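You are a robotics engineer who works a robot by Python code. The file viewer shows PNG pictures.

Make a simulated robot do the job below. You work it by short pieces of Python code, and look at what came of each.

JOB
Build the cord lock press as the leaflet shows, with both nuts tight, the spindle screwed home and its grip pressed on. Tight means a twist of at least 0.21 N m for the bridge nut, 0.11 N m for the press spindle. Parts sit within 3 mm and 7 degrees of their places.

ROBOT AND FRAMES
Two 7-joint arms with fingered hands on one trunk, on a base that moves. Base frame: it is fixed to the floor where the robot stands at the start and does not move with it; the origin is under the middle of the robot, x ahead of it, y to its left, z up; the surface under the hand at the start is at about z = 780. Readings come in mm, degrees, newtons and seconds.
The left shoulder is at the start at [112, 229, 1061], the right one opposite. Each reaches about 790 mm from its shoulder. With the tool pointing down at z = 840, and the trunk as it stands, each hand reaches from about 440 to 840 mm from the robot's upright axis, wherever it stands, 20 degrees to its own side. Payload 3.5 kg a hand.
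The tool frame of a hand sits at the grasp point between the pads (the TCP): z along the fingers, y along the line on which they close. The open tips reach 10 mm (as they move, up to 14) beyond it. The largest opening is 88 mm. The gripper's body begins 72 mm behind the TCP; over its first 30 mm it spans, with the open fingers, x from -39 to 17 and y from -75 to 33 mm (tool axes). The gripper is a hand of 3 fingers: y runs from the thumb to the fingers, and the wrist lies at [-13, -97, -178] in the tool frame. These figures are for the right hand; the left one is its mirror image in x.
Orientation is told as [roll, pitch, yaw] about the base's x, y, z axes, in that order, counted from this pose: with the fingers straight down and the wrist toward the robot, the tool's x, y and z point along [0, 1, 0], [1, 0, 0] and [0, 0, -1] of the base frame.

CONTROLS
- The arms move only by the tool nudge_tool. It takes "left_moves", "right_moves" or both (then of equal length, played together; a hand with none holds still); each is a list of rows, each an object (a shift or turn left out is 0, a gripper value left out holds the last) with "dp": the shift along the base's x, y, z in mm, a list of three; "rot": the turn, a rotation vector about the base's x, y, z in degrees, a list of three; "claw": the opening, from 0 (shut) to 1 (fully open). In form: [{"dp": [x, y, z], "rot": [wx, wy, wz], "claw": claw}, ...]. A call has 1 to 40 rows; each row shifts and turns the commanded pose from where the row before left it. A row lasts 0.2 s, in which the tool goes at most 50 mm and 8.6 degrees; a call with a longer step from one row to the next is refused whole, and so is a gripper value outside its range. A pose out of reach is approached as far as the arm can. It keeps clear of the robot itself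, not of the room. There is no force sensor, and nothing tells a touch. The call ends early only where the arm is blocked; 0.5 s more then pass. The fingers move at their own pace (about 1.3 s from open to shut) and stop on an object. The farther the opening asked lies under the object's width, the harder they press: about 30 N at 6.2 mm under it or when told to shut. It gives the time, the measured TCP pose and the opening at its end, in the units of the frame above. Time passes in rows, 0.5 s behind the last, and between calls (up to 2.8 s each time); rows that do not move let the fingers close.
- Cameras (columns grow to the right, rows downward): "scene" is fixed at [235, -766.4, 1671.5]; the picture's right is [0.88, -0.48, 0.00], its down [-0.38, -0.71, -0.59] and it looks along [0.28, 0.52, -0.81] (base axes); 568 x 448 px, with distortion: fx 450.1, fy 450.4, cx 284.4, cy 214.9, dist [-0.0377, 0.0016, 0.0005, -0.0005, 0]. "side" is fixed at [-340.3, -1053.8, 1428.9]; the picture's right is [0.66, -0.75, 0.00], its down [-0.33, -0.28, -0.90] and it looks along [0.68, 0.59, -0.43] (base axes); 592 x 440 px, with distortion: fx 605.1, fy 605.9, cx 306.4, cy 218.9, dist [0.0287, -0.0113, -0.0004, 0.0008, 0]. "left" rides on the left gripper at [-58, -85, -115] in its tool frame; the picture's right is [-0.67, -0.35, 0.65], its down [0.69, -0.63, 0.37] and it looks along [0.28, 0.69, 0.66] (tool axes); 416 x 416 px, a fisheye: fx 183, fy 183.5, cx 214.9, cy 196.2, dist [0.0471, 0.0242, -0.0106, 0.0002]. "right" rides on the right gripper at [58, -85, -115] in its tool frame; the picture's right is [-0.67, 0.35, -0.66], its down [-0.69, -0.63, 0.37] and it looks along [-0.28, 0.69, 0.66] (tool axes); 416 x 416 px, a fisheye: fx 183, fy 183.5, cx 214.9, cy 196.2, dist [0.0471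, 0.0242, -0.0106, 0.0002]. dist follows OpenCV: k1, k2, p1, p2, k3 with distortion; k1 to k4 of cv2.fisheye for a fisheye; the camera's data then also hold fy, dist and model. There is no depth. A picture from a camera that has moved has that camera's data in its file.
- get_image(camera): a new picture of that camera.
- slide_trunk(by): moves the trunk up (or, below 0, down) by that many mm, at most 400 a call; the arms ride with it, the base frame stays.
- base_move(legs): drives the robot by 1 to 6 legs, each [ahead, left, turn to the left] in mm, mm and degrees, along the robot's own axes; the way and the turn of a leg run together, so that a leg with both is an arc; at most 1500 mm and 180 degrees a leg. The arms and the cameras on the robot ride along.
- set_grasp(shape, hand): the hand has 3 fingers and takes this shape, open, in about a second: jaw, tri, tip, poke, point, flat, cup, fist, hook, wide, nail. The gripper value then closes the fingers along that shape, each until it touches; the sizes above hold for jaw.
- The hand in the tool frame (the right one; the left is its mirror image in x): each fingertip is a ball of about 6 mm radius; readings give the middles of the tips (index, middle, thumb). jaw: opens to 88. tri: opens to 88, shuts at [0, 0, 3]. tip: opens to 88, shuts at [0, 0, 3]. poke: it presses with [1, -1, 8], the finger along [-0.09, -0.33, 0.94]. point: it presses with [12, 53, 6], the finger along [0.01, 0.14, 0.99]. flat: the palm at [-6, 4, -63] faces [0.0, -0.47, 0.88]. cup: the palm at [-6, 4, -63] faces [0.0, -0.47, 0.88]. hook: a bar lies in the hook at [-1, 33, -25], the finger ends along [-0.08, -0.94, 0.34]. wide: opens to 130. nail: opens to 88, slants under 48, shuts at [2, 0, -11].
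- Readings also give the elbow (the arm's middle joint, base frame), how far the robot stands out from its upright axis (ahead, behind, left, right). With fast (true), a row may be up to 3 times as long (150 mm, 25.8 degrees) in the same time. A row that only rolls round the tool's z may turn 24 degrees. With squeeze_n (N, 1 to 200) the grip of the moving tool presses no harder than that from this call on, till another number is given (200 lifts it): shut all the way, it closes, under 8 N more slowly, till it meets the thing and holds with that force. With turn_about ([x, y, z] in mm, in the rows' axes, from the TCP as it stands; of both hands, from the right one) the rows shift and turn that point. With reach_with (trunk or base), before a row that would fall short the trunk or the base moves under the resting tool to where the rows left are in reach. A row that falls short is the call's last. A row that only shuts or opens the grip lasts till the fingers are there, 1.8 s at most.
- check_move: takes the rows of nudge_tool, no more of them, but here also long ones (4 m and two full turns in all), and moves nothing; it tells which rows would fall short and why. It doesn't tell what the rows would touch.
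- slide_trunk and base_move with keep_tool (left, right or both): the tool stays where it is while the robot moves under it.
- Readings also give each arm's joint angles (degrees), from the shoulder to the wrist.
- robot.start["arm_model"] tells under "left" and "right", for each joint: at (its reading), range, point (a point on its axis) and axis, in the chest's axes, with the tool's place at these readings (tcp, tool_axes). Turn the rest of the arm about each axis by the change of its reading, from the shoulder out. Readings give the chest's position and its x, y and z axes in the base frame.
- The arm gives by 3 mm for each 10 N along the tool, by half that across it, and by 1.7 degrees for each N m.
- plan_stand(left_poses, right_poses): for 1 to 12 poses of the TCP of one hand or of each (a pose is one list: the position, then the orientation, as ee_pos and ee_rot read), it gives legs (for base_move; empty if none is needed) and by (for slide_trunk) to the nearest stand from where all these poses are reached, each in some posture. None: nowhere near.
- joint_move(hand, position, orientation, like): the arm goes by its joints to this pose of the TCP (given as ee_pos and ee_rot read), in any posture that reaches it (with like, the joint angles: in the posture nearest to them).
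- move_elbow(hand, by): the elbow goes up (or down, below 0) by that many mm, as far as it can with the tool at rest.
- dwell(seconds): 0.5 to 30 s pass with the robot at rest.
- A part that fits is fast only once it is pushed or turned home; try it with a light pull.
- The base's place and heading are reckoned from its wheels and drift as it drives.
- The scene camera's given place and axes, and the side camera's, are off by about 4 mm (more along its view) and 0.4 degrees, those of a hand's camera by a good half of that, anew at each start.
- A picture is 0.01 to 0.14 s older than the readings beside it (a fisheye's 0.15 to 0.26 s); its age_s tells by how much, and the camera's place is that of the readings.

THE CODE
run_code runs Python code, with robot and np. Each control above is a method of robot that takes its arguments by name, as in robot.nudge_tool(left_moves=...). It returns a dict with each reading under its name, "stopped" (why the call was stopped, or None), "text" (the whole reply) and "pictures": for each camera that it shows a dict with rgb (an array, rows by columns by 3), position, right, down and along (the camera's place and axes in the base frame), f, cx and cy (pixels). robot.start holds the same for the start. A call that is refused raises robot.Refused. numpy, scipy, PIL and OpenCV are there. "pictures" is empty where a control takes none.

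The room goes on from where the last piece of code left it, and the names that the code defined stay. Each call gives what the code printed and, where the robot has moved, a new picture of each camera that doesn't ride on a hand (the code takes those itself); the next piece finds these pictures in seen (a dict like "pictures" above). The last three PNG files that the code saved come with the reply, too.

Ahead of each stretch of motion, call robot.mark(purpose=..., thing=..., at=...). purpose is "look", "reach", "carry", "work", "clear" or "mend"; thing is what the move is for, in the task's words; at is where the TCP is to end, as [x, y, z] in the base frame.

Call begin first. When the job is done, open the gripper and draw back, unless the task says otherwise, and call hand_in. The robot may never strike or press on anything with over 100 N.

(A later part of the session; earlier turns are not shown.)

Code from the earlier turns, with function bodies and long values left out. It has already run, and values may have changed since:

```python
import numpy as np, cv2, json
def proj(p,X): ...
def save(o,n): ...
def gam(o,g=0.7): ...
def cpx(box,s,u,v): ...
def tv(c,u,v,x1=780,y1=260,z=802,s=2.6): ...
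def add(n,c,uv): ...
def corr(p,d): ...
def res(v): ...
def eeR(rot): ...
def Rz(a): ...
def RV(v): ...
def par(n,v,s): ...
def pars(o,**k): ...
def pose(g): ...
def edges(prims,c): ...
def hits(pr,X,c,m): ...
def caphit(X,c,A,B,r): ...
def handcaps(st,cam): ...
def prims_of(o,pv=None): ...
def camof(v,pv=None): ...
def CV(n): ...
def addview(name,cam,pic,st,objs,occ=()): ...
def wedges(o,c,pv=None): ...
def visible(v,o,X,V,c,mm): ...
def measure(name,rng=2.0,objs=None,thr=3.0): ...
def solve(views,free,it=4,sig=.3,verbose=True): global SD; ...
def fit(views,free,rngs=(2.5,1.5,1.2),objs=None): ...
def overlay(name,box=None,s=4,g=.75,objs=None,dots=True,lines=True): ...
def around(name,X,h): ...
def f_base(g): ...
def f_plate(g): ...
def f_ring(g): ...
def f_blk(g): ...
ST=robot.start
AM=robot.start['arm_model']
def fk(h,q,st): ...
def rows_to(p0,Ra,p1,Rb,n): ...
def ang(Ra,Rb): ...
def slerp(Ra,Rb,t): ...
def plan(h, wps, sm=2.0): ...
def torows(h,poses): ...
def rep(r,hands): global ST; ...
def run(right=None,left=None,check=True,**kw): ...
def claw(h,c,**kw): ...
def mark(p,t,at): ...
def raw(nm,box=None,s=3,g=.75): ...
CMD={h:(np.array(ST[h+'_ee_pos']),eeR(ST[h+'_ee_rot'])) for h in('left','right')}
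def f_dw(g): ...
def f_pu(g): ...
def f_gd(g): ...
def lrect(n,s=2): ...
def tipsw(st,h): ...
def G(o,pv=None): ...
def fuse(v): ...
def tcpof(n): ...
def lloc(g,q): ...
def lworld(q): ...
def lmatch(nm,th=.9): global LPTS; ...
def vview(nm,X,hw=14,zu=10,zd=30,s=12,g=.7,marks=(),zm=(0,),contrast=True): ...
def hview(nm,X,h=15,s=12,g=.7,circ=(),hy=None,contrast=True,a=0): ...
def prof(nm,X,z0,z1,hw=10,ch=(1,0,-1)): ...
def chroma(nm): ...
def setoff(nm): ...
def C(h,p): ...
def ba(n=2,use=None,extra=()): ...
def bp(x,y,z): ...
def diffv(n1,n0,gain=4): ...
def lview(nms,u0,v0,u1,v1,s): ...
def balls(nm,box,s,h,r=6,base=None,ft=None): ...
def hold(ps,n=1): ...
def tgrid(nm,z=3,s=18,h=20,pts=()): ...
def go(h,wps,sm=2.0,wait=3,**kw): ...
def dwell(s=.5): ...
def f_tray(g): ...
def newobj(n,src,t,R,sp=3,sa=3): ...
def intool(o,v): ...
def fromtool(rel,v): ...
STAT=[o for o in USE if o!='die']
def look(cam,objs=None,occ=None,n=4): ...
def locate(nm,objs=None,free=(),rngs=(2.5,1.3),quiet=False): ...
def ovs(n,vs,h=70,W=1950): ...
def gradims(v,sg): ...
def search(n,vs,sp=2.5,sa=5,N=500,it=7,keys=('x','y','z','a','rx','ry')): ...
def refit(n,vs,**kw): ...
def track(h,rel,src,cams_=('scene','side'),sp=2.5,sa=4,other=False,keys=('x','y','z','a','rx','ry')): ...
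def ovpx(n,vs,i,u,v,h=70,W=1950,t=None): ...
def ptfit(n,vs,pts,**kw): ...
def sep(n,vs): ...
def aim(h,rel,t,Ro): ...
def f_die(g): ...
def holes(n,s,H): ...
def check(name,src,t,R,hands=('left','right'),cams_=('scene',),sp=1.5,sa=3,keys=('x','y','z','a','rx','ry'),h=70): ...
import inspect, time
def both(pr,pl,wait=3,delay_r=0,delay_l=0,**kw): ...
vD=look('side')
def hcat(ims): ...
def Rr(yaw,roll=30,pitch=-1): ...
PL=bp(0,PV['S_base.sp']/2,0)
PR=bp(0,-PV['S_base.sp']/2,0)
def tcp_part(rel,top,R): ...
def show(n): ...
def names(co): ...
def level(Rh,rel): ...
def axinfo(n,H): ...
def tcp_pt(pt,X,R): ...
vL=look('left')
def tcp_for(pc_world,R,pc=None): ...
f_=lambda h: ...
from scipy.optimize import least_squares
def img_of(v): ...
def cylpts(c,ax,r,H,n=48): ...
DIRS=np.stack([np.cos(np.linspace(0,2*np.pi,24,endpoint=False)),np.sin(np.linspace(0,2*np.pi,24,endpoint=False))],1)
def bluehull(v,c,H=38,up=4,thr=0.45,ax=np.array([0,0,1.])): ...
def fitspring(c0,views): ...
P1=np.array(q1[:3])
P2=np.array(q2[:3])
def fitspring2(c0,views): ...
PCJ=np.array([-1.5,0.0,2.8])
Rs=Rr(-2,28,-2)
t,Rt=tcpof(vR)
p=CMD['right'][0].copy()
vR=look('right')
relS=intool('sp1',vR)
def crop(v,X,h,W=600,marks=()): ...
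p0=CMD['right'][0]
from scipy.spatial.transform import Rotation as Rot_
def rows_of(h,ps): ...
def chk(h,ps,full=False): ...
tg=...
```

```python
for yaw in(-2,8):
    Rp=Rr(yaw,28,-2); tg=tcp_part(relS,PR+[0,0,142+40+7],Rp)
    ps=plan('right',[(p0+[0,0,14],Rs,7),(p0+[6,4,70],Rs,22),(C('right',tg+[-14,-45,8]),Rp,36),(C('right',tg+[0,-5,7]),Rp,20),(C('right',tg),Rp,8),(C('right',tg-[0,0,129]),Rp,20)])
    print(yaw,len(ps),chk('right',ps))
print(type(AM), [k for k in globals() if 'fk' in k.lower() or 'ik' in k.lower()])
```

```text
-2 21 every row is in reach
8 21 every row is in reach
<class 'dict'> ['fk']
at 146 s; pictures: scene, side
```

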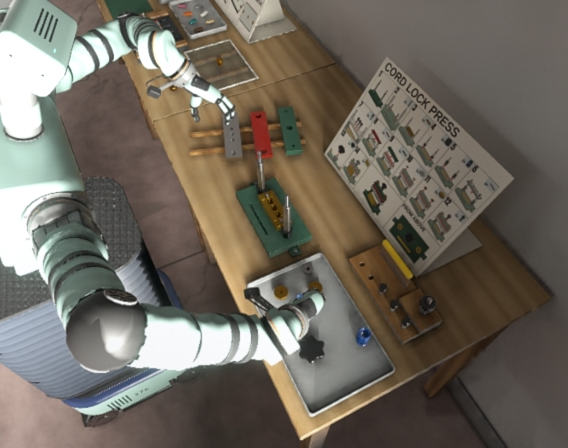

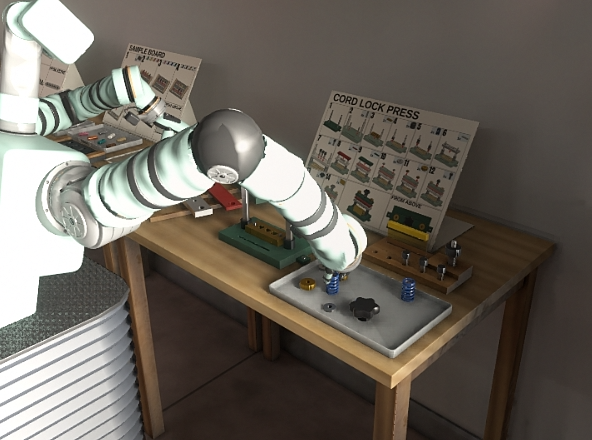

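```python
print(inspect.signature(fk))
def FK(h,q,st=None):
    st=st or ST; m=robot.start['arm_model'][h]
    T=np.eye(3); t=np.zeros(3); pts=[];axs=[]
    for i in range(7):
        a=T@np.array(m['axis'][i]); a/=np.linalg.norm(a); p=T@np.array(m['point'][i])+t
        pts.append(p);axs.append(a)
        Q=Rot_.from_rotvec(a*np.radians(q[i]-m['at'][i])).as_matrix()
        T=Q@T; t=Q@(t-p)+p
    Cx=np.array(st['chest axes']).T; Cp=np.array(st['chest position'])
    return Cp+Cx@(T@np.array(m['tcp'])+t), Cx@T@np.array(m['tool_axes']).T, np.array(pts)@Cx.T+Cp, np.array(axs)@Cx.T
p_,R_,pts,axs=FK('right',ST['right_joint angles']); print(p_,ST['right_ee_pos'],np.abs(R_-eeR(ST['right_ee_rot'])).max(),pts)
def IK(h,p,R,q0,it=60,st=None,lam=2.0,stay=0.0):
    m=robot.start['arm_model'][h]; lo,hi=np.array(m['range']).T; q=np.array(q0,float)
    for _ in range(it):
        pp,RR,pts,axs=FK(h,q,st)
        e=np.concatenate([p-pp,200*Rot_.from_matrix(R@RR.T).as_rotvec()])
        if np.abs(e).max()<0.2: break
        J=np.concatenate([np.cross(axs,pp-pts),200*axs],1).T
        free=np.ones(7,bool)
        for k in range(3):
            Jf=J*free; dq=np.degrees(Jf.T@np.linalg.solve(Jf@Jf.T+lam**2*np.eye(6),e))
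            bad=free&(((q<=lo+1e-6)&(dq<0))|((q>=hi-1e-6)&(dq>0)))
            if not bad.any(): break
            free&=~bad
        dq*=min(1,20/max(np.abs(dq).max(),1e-9)); q=np.clip(q+dq,lo,hi)
    return q,np.abs(e).max(),pts
def postures(h,p,R,N=60,seed=0):
    m=robot.start['arm_model'][h]; lo,hi=np.array(m['range']).T; rg=np.random.default_rng(seed); out=[]
    for _ in range(N):
        q,e,pts=IK(h,p,R,rg.uniform(lo,hi))
        if e<0.3: out.append((np.minimum(q-lo,hi-q).min(),q,pts[3]))
    return sorted(out,key=lambda x:-x[0])
Rp=Rr(-2,28,-2); tg=tcp_part(relS,PL+[0,0,142+40+7],Rp)
for mg,q,el in postures('right',tg,Rp,80)[:25]: print(round(mg),np.round(q),np.round(el))
```

```text
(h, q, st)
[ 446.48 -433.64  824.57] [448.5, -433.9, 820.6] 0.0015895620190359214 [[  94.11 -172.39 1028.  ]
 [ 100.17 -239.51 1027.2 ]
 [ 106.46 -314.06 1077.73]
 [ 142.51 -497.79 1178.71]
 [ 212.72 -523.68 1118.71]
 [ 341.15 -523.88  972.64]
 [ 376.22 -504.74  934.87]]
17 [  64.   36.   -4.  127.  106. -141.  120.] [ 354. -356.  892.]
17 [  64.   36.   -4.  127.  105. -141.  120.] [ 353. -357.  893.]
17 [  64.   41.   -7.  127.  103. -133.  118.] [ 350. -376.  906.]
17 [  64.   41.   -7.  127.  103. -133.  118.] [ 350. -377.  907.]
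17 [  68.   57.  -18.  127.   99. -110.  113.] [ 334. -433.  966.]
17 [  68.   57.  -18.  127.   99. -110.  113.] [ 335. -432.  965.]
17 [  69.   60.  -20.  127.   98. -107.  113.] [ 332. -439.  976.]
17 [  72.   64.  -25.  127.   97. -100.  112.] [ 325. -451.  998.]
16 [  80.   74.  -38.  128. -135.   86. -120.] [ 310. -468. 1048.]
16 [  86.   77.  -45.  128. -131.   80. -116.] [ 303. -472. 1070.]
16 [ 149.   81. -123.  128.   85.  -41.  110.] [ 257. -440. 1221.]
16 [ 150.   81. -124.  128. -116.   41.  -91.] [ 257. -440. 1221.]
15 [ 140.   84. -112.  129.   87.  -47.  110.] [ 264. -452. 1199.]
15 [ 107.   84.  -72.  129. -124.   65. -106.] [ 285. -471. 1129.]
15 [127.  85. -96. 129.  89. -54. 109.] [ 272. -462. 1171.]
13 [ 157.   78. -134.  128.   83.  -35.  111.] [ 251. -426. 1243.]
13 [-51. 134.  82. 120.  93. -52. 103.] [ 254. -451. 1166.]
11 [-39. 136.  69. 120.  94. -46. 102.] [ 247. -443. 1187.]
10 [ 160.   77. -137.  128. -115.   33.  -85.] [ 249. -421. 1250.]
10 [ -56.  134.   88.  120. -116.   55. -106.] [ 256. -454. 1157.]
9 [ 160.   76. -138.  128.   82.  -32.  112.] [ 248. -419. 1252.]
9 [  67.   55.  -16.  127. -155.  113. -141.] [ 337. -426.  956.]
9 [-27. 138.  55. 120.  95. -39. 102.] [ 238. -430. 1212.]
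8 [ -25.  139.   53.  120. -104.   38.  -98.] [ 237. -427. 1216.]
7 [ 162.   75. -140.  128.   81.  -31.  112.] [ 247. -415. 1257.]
at 146 s; pictures: none, as the robot has not moved
```

```python
Rp=Rr(-2,28,-2); tg=tcp_part(relS,PR+[0,0,142+40+7],Rp)
mark('carry','first spring to the right post',tcp_part(relS,PR+[0,0,60],Rp))
r=go('right',[(p0+[0,0,14],Rs,7),(p0+[6,4,70],Rs,22),(C('right',tg+[-14,-45,8]),Rp,36),(C('right',tg+[0,-5,7]),Rp,20),(C('right',tg),Rp,8)])
vR=look('right'); locate(vR); vL=look('left'); locate(vL); vD=look('side'); vS=look('scene')
t,Rt=tcpof(vR); c0=t+Rt@relS[0]; print(c0, ST['right_joint angles'])
save(hcat([crop(v,c0-[0,0,20],45,W=480,marks=[cylpts(c0,np.array([0,0,1.]),12,40,24)]) for v in (vR,vL,vD,vS)]),'a.png')
```

```text
t 149.2 right [510.8, -263.8, 987.3] [28.0, -1.9, -2.1] err [-3.36  0.96  1.37] [ 0.   0.1 -0.1] w 19.0 [[7.5, 15.6, 3.3], [-8.0, 13.8, 3.0], [-0.3, -15.8, 1.4]]
{'right166': (848, 0.22)}
right166 res [ 0.07  0.55 -0.42  0.04  0.    0.1 ] true [ 511.11 -262.89  987.38] off [-3.05  1.88  1.45] [ 0.08  0.05 -0.04]
{'left167': (781, 0.18)}
left167 res [-0.31 -0.57  0.25  0.08  0.06  0.04] true [469.34  31.52 938.34] off [-0.66  1.52  3.34] [ 0.12 -0.04  0.06]
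[ 511.79 -262.9   992.96] [13.5, 147.2, -8.2, 120.5, -3.3, 16.4, 167.5]
at 149 s; pictures: scene, side, a.png
```

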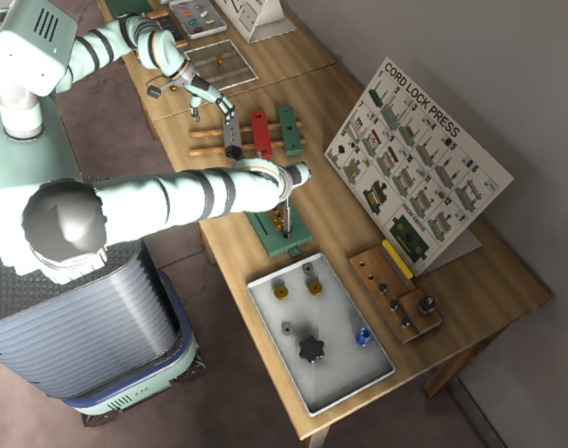

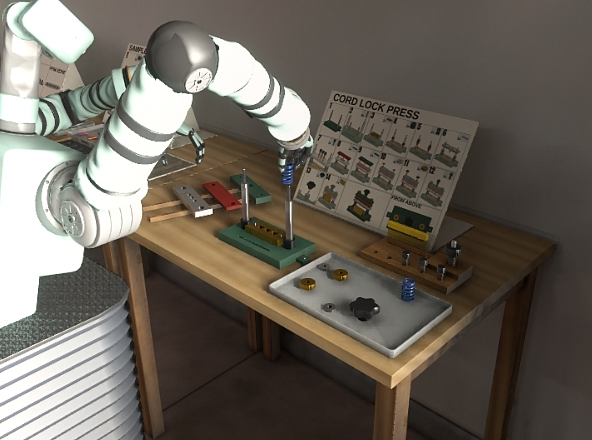

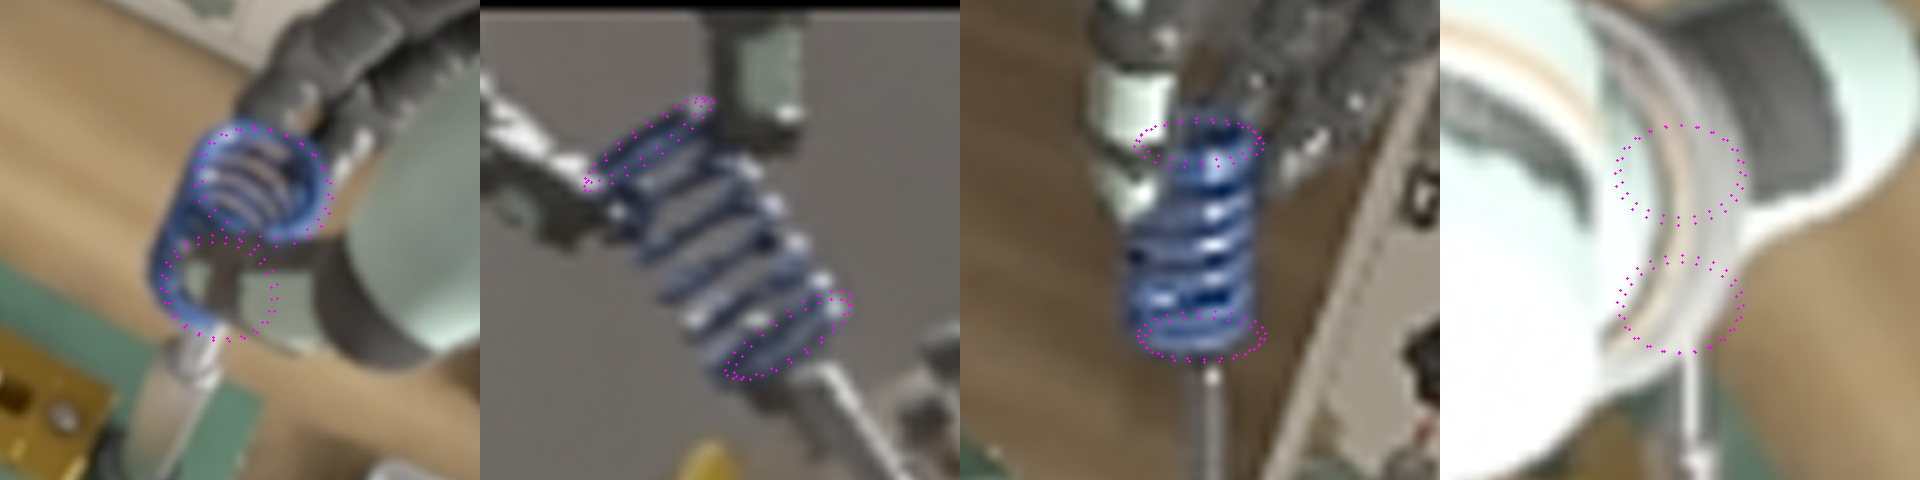

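```python
def fitheld(c0,views,H=40.3,ax0=np.array([0,0,1.])):
    obs={v:bluehull(v,c0,H=H,ax=ax0) for v in views}
    def res(q):
        ax=np.array([q[3],q[4],1.]); P_=cylpts(np.array(q[:3]),ax,12,H)
        return np.concatenate([(proj(CV(v),P_)@DIRS.T).max(0)-obs[v] for v in views]+[0.3*(np.array(q[:3])-c0)/1.5])
    s=least_squares(res,[*c0,ax0[0],ax0[1]],loss='cauchy',f_scale=0.4)
    ax=np.array([s.x[3],s.x[4],1.]); ax/=np.linalg.norm(ax)
    print('top',s.x[:3],'bottom',s.x[:3]-H*ax,'tilt',np.degrees(ax[:2]),np.round(np.median(np.abs(s.fun[:-3].reshape(len(views),-1)),1),2)); return s.x[:3],ax
c1,ax1=fitheld(c0,[vR,vL,vD]); print(PR)
save(hcat([crop(v,c0-[0,0,20],40,W=600,marks=[cylpts(c1,ax1,12,40.3,24)]) for v in (vR,vL,vD)]),'a.png')
```

```text
top [ 512.98 -261.69  994.04] bottom [ 511.53 -259.21  953.85] tilt [ 2.06 -3.53] [11.45  0.67  0.25]
[ 512.88 -261.83  803.88]
at 149 s; pictures: a.png
```

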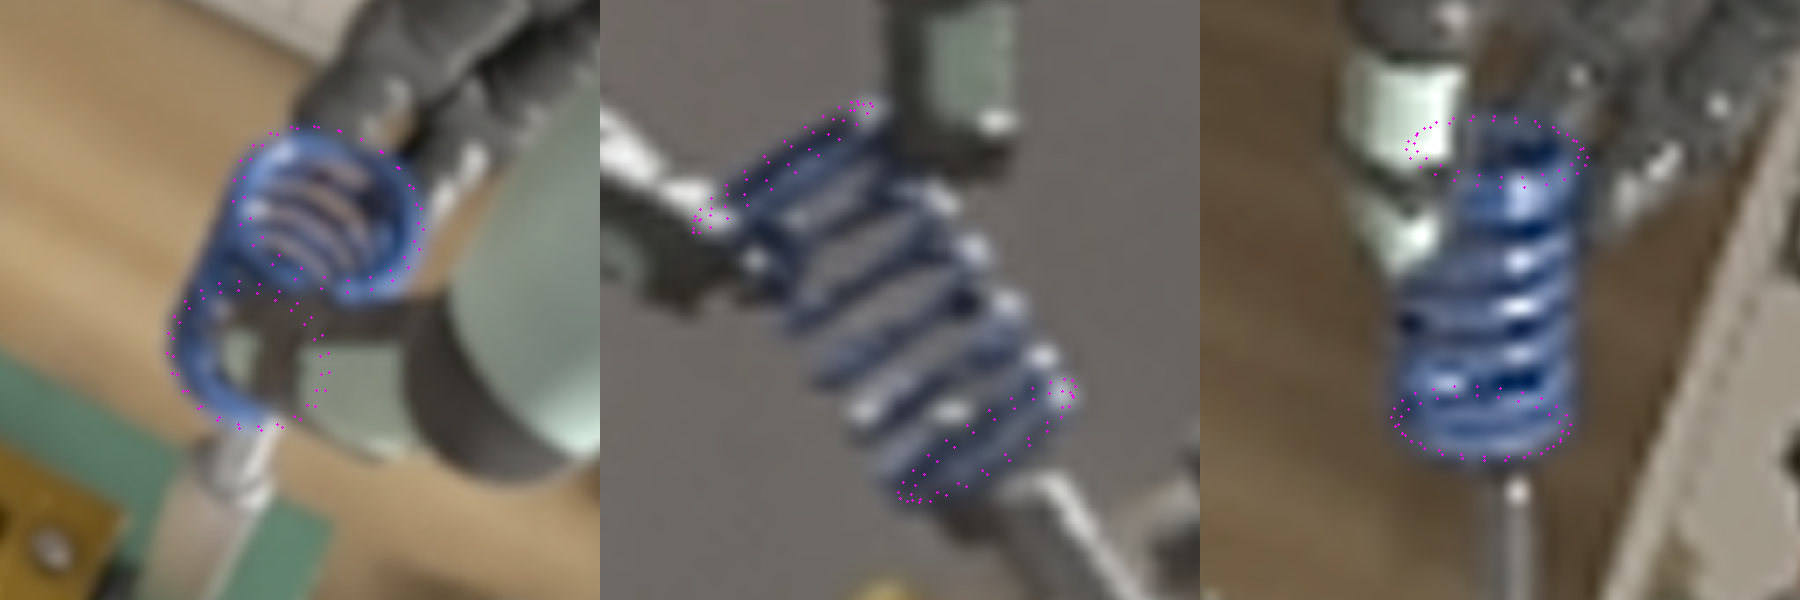

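```python
def relof(c,ax,v):
    t,Rt=tcpof(v); u=np.cross([0,1,0.],ax); u/=np.linalg.norm(u)
    return (Rt.T@(c-t),Rt.T@np.stack([u,np.cross(ax,u),ax],1))
relS=relof(c1,ax1,vR)
Rq=level(Rp,relS); bot=relS[0]-36*relS[1][:,2]
f_=lambda h: C('right',tcp_pt(bot,PR+[0,0,h+4.3],Rq))
ps=plan('right',[(f_(144),Rq,3),(f_(113),Rq,8),(f_(21),Rq,12)],sm=1); print(chk('right',ps))
r=go('right',[(f_(145),Rq,2.5),(f_(113),Rq,8)],sm=1)
vR=look('right'); locate(vR); vL=look('left'); locate(vL); vD=look('side')
t,Rt=tcpof(vR); c0=t+Rt@relS[0]; print(c0, ST['right_joint angles'])
c1,ax1=fitheld(c0,[vL,vD]); print(PR)
save(hcat([crop(v,c0-[0,0,25],40,W=600,marks=[cylpts(c1,ax1,12,40.3,24)]) for v in (vR,vL,vD)]),'a.png')
```

```text
every row is in reach
t 151.4 right [511.9, -265.2, 950.3] [24.8, -4.3, -1.5] err [-2.41  0.11  1.22] [ 0.18 -0.17  0.33] w 19.0 [[7.5, 15.6, 3.3], [-8.0, 13.8, 3.0], [-0.3, -15.8, 1.4]]
{'right170': (809, 0.22)}
right170 res [ 0.16  0.8  -0.53  0.07  0.11  0.04] true [ 512.18 -263.2   950.  ] off [-2.13  2.11  0.91] [ 0.3  -0.09  0.38]
{'left171': (764, 0.18)}
left171 res [-0.28 -0.51  0.3   0.07  0.07  0.04] true [469.33  31.48 938.4 ] off [-0.67  1.48  3.4 ] [ 0.11 -0.04  0.06]
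[ 513.78 -261.62  956.65] [7.6, 145.4, -5.5, 123.9, -7.8, 5.6, 171.9]
top [ 514.77 -262.18  956.08] bottom [ 515.29 -259.32  915.89] tilt [-0.75 -4.07] [6.6  0.34]
[ 512.88 -261.83  803.88]
at 151 s; pictures: scene, side, a.png
```

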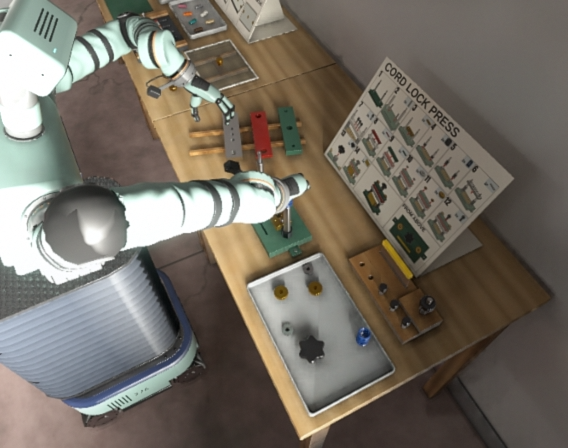

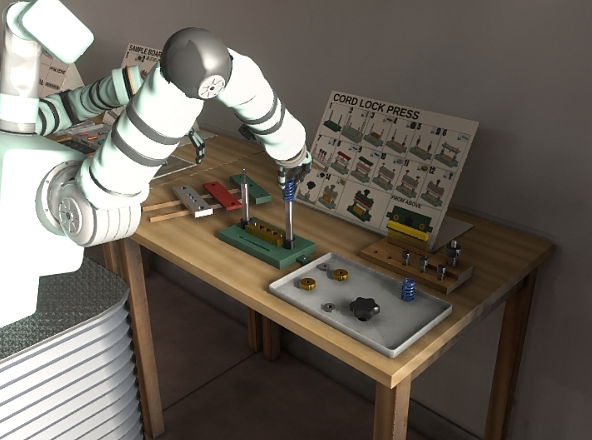

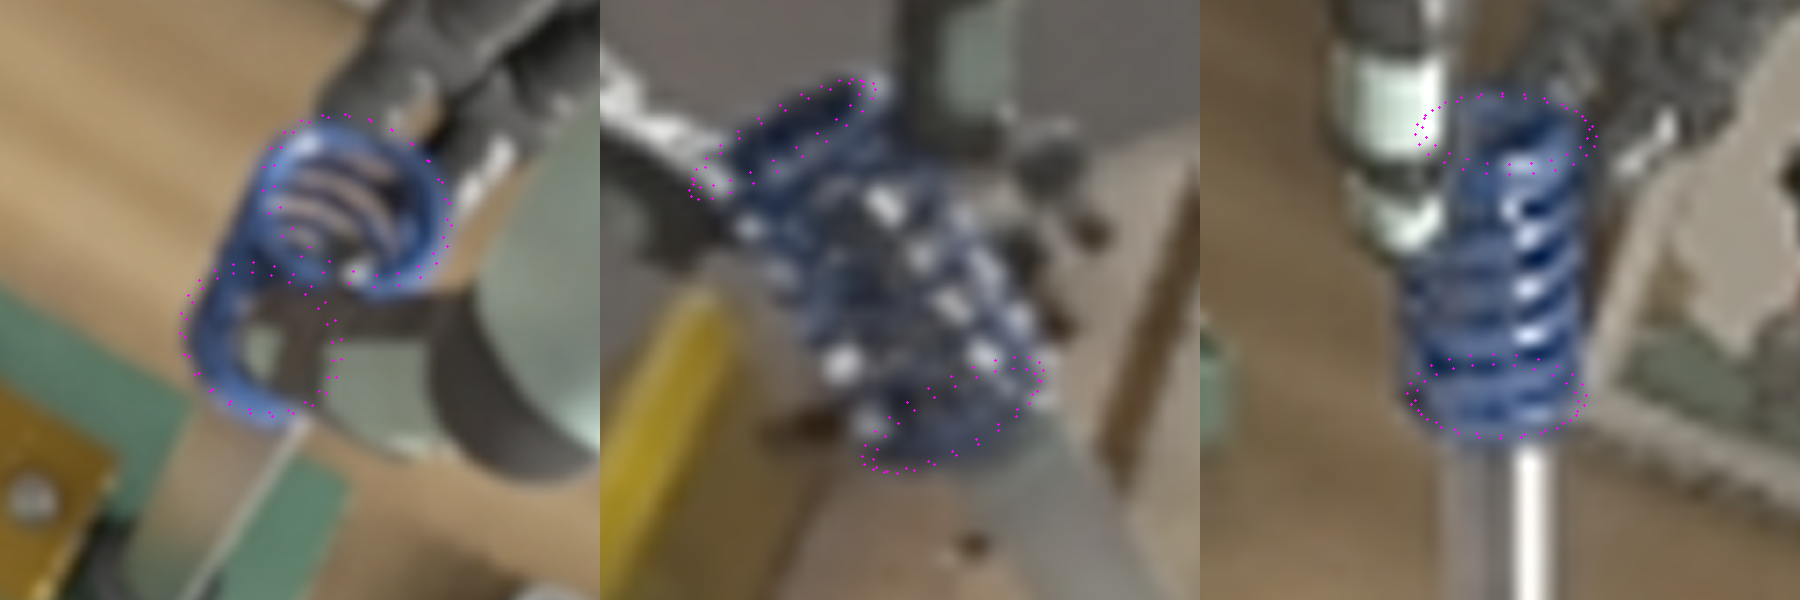

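```python
Z=np.array([0,0,1.])
def rings(c,r,hs,n=24):
    th=np.linspace(0,2*np.pi,n,endpoint=False)
    return np.vstack([c+np.stack([r*np.cos(th),r*np.sin(th),h+0*th],1) for h in hs])
ims=[]
for v in (vR,vL,vD):
    ims.append(np.vstack([np.array(vview(v,PR+[0,0,110],hw=22,zu=48,zd=22,s=12))]))
save(hcat(ims),'a.png')
```

```text
at 151 s; pictures: a.png
```

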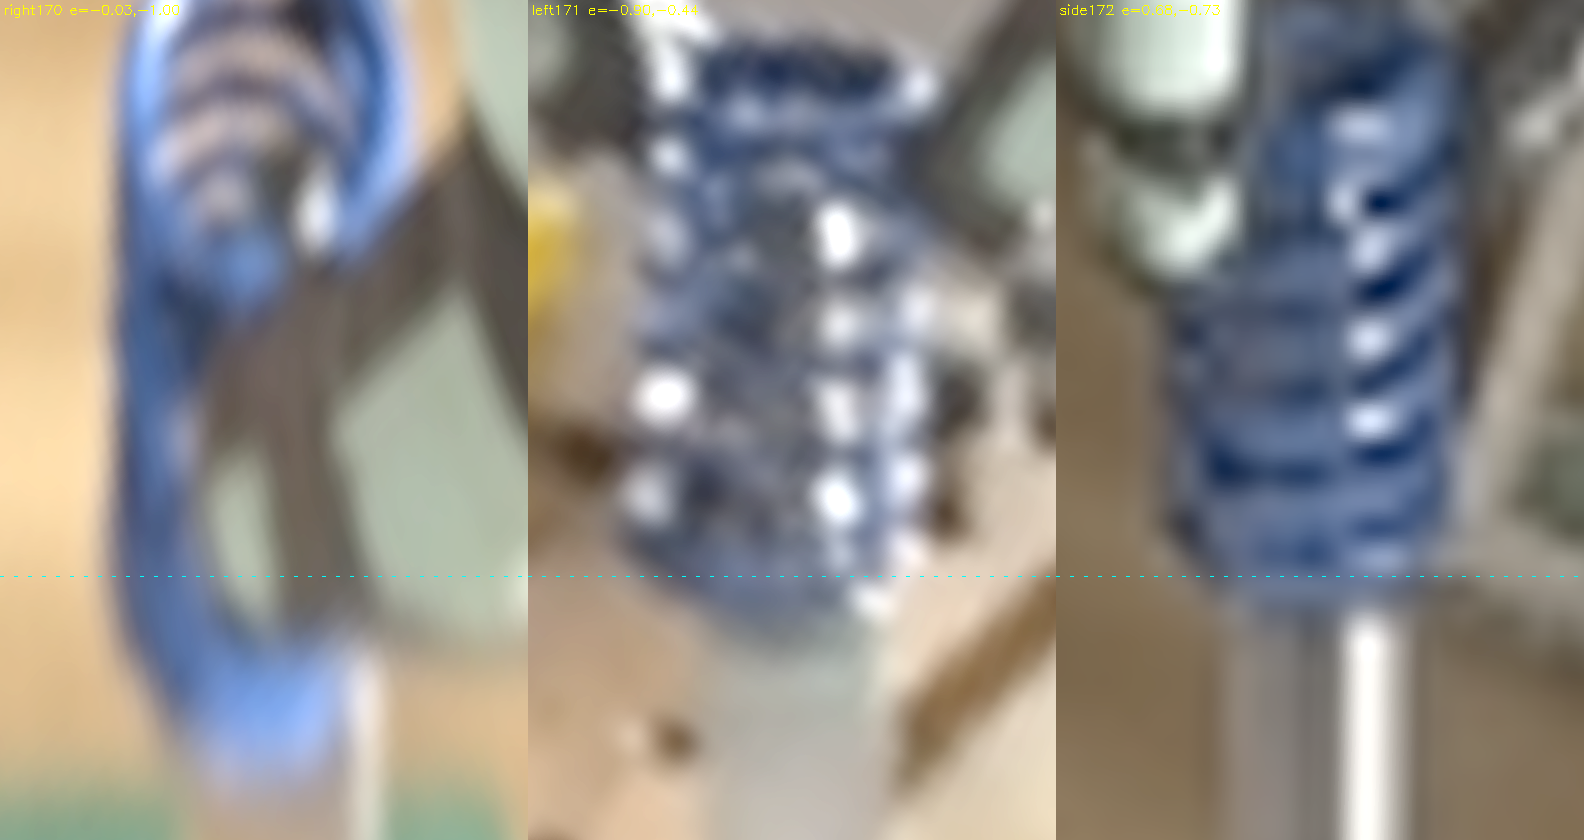

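```python
p0=CMD['right'][0].copy(); t,Rt=tcpof(vR)
q=p0+[-0.9,-1.1,0]
dz=(PR[2]+20+1.5)-(c0[2]-40.3); print(dz)
r=go('right',[(q+[0,0,-1],Rq,1.5),(q+[0,0,-14],Rq,4),(q+[0,0,dz+10],Rq,13),(q+[0,0,dz],Rq,5)],sm=1)
vR=look('right'); locate(vR); vL=look('left'); locate(vL); vD=look('side')
t,Rt=tcpof(vR); c0=t+Rt@relS[0]; print(c0, ST['right_joint angles'])
save(hcat([vview(v,PR+[0,0,20],hw=25,zu=55,zd=25,s=10,zm=(0,40)) for v in (vR,vL,vD)]),'a.png')
```

```text
-90.96956841525514
t 154.8 right [510.0, -264.7, 859.9] [24.8, -4.0, -2.1] err [-3.41  1.71  1.79] [ 0.19  0.13 -0.27] w 17.9 [[9.0, 15.1, 3.8], [-8.0, 13.8, 3.0], [-1.1, -16.0, 1.9]]
{'right173': (640, 0.21)}
right173 res [ 0.78  1.22 -0.25  0.08 -0.05  0.11] true [ 511.14 -263.56  859.36] off [-2.27  2.85  1.24] [ 0.34 -0.04 -0.12]
{'left174': (653, 0.17)}
left174 res [-0.31 -0.53  0.32  0.09  0.05  0.05] true [469.38  31.26 938.36] off [-0.62  1.26  3.36] [ 0.13 -0.05  0.07]
[ 512.76 -262.    866.01] [-17.3, 135.1, 10.3, 124.3, 15.3, -10.9, 145.9]
at 155 s; pictures: scene, side, a.png
```

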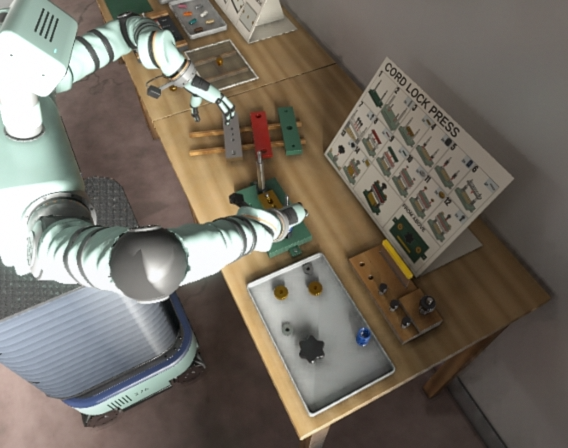

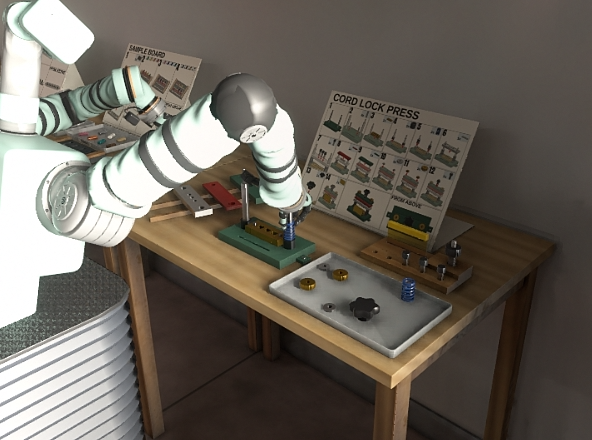

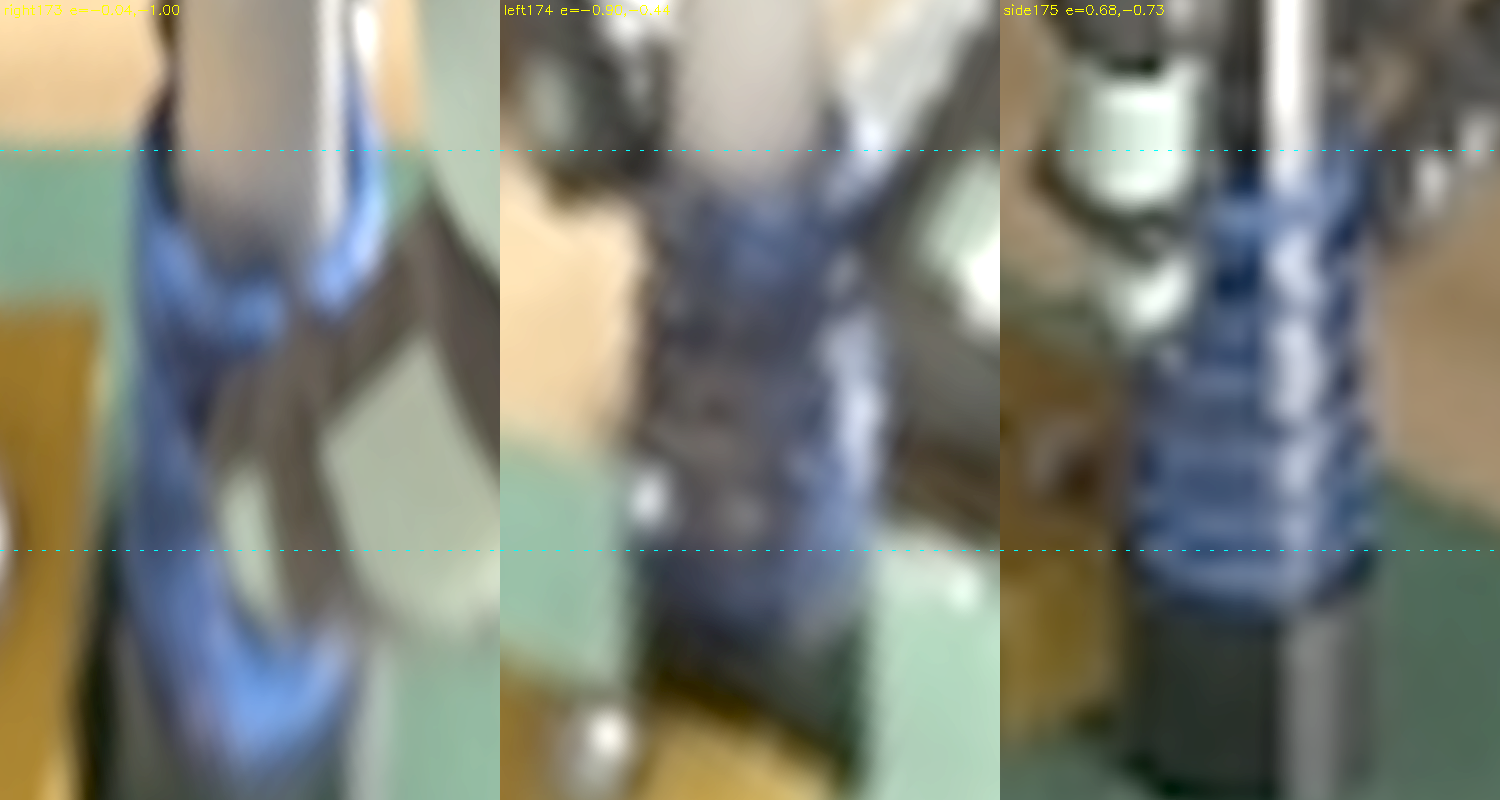

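```python
p0=CMD['right'][0].copy()
def path2(yg,yp,roll=28):
    Rg=Rr(yg,roll,-2); Rp=Rr(yp,roll-3,-4)
    tgt=tcp_for(P2+[0,0,-8.5],Rg,PCJ); tg=tcp_part(relS,PL+[0,0,142+40+7],Rp)
    a=plan('right',[(p0+[0,-30,14],Rq,30),(C('right',tgt+[0,30,40]),Rg,50),(C('right',tgt),Rg,50),(C('right',tgt+[0,6,70]),Rg,50),(np.array([520,-325,1000.]),Rp,45),(C('right',tg+[0,-10,10]),Rp,45),(C('right',tg-[0,0,129]),Rp,35)],sm=0.5)
    return a
for yg,yp in[(-2,-2),(-2,8),(-25,-2),(20,-2),(20,10),(-25,10)]:
    ps=path2(yg,yp); print(yg,yp,len(ps),chk('right',ps))
```

```text
-2 -2 23 every row is in reach
-2 8 23 right hand would fall short: row 18, 19 (row 18: joint 2, 7 at its end (1 is at the shoulder); short by 44.0 mm and 0.0 degrees; another posture of the arm reaches the last pose; with reach_with the robot looks for a place from wh
-25 -2 23 every row is in reach
20 -2 23 right hand would fall short: row 7, 15, 16, 17, 18, 19 (row 7: joint 1 at its end (1 is at the shoulder); short by 29.0 mm and 1.0 degrees; another posture of the arm reaches the last pose; with reach_with the robot looks for a pl
20 10 23 right hand would fall short: row 7, 17, 18, 19 (row 7: joint 1 at its end (1 is at the shoulder); short by 29.0 mm and 1.0 degrees; another posture of the arm reaches the last pose; with reach_with the robot looks for a place from
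-25 10 23 every row is in reach
at 155 s; pictures: scene, side
```

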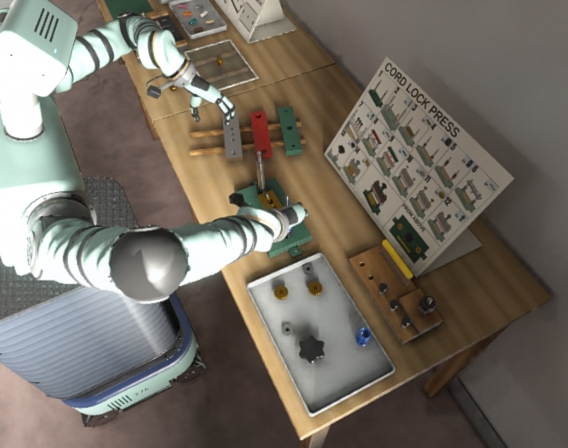

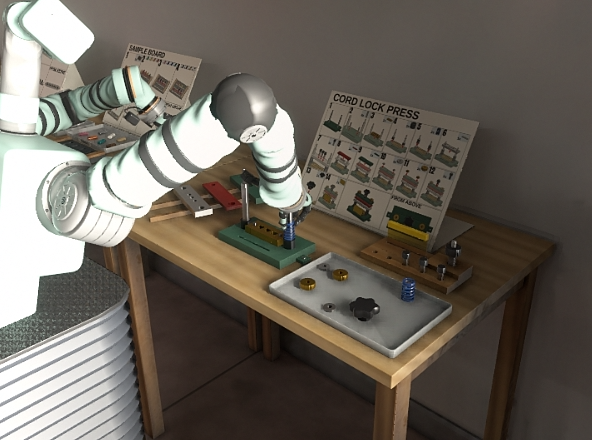

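```python
mark('clear','first spring',p0)
q=p0+[0,0,-0.8]
r=run(right=[[q,Rq,0.48]]*2)
Rs=Rr(-25,28,-2)
tgt=tcp_for(P2+[0,0,-8.5],Rs,PCJ); print(tgt)
mark('reach','second spring',tgt)
r=go('right',[(q+[0,-32,14],Rq,14,0.48),(C('right',tgt+[-3,30,46]),Rs,36,0.48),(C('right',tgt+[0,0,25]),Rs,12,0.48)])
vR=look('right',occ=[]); locate(vR)
print('want',tgt+[0,0,25],ST['right_joint angles'])
save(overlay(vR,s=4,objs=STAT+['sp2']),'a.png')
```

```text
t 156.4 right [509.9, -264.5, 858.4] [24.8, -4.1, -2.0] err [-3.51  1.91  1.09] [ 0.19  0.03 -0.17] w 40.9 [[8.3, 26.7, 4.8], [-7.8, 27.3, 3.6], [-0.4, -27.1, 2.0]]
[ 526.58 -555.61  822.37]
t 160.5 right [525.9, -557.5, 847.0] [28.0, -2.2, -25.0] err [-2.95  0.95  0.87] [-0.08 -0.18 -0.  ] w 41.0 [[8.3, 26.7, 4.8], [-7.8, 27.3, 3.6], [-0.4, -27.1, 2.0]]
{'right176': (313, 0.29)}
right176 res [ 1.31  1.26 -0.34  0.12  0.06  0.07] true [ 527.95 -555.83  846.24] off [-0.9   2.63  0.1 ] [ 0.08 -0.12  0.13]
want [ 526.58 -555.61  847.37] [-10.5, 120.6, -15.3, 86.3, 8.5, 21.7, 135.0]
at 160 s; pictures: scene, side, a.png
```

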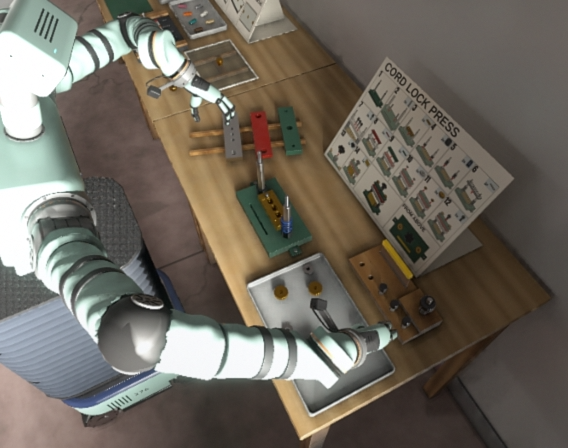

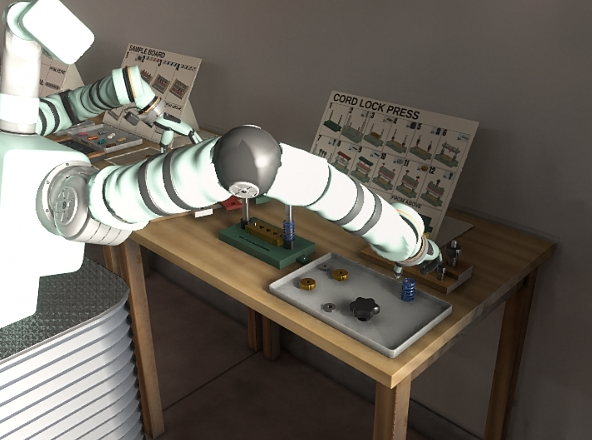

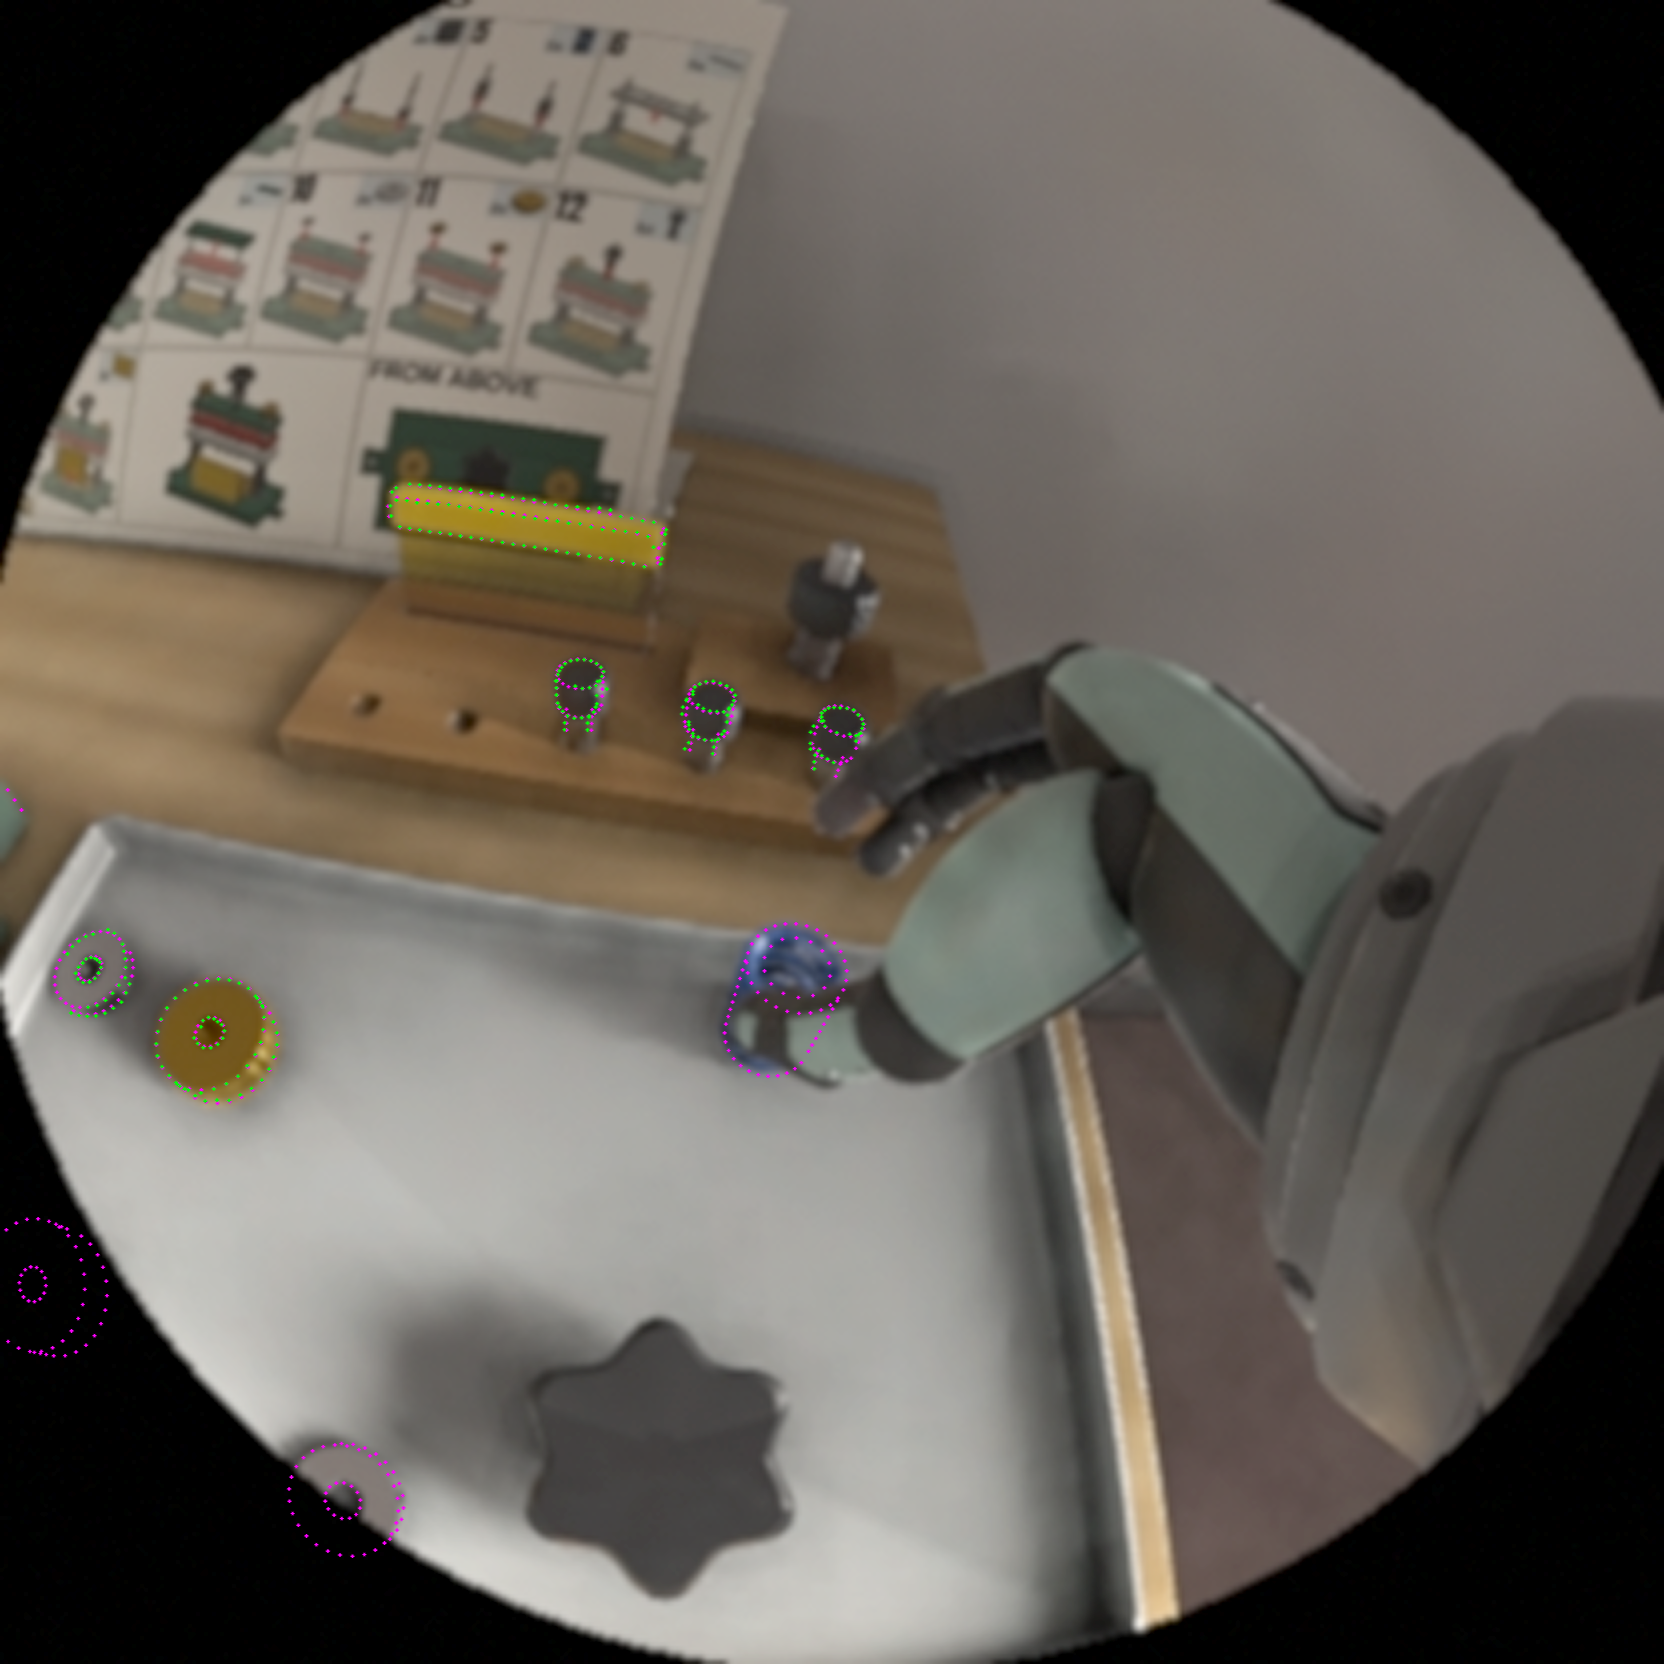

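```python
PCJ=np.array([-1.0,0.5,2.8]); tgt=tcp_for(P2+[0,0,-8.5],Rs,PCJ)
r=go('right',[(C('right',tgt)-[-0.5,0.3,1.0],Rs,6,0.48)],sm=1)
vR=look('right',occ=[]); locate(vR)
print('want',tgt); t,Rt=tcpof(vR); print('top in tool',Rt.T@(P2-t),'pinch pt',Rt.T@(P2+[0,0,-8.5]-t),ST['right_joint angles'])
save(overlay(vR,box=(150,170,270,290),s=8,objs=['sp2']),'a.png')
p0=CMD['right'][0].copy()
def carry2(yp,xm=520,ym=-325,roll=26):
    Rp=Rr(yp,roll,-3); tg=tcp_part(relS,PL+[0,0,142+40+7],Rp)
    return [(p0+[0,0,14],Rs,7),(p0+[0,6,70],Rs,22),(np.array([xm,ym,1000.]),Rp,38),(C('right',tg+[0,-10,10]),Rp,36),(C('right',tg),Rp,8)],Rp,tg
for yp in(-12,-2,8):
    w,Rp,tg=carry2(yp); ps=plan('right',w+[(C('right',tg-[0,0,129]),Rp,20)]); print(yp,len(ps),chk('right',ps))
```

```text
t 162.3 right [525.1, -556.5, 821.1] [27.9, -2.1, -25.0] err [-2.24  2.23  0.08] [-0.13 -0.05 -0.  ] w 41.0 [[8.3, 26.7, 4.8], [-7.8, 27.3, 3.6], [-0.4, -27.1, 2.0]]
{'right177': (293, 0.33)}
right177 res [0.32 1.02 0.77 0.15 0.13 0.16] true [ 525.64 -555.91  821.54] off [-1.7   2.82  0.52] [0.1  0.05 0.18]
want [ 525.94 -555.8   822.12]
top in tool [ 3.47  1.04 -5.1 ] pinch pt [-0.53  0.75  2.4 ] [-27.0, 117.2, 1.1, 84.3, 6.7, 19.9, 134.8]
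-12 27 right hand would fall short: row 12, 13, 14, 15, 16, 17, 18 (row 12: joint 2, 7 at its end (1 is at the shoulder); short by 9.0 mm and 0.0 degrees; another posture of the arm reaches the last pose; with reach_with the robot looks 
-2 27 right hand would fall short: row 15, 16, 17, 18 (row 15: joint 2, 7 at its end (1 is at the shoulder); short by 37.0 mm and 1.0 degrees; another posture of the arm reaches the last pose; with reach_with the robot looks for a place
8 27 right hand would fall short: row 16, 17, 18 (row 16: joint 2, 7 at its end (1 is at the shoulder); short by 12.0 mm and 0.0 degrees; another posture of the arm reaches the last pose; with reach_with the robot looks for a place fro
at 162 s; pictures: scene, side, a.png
```

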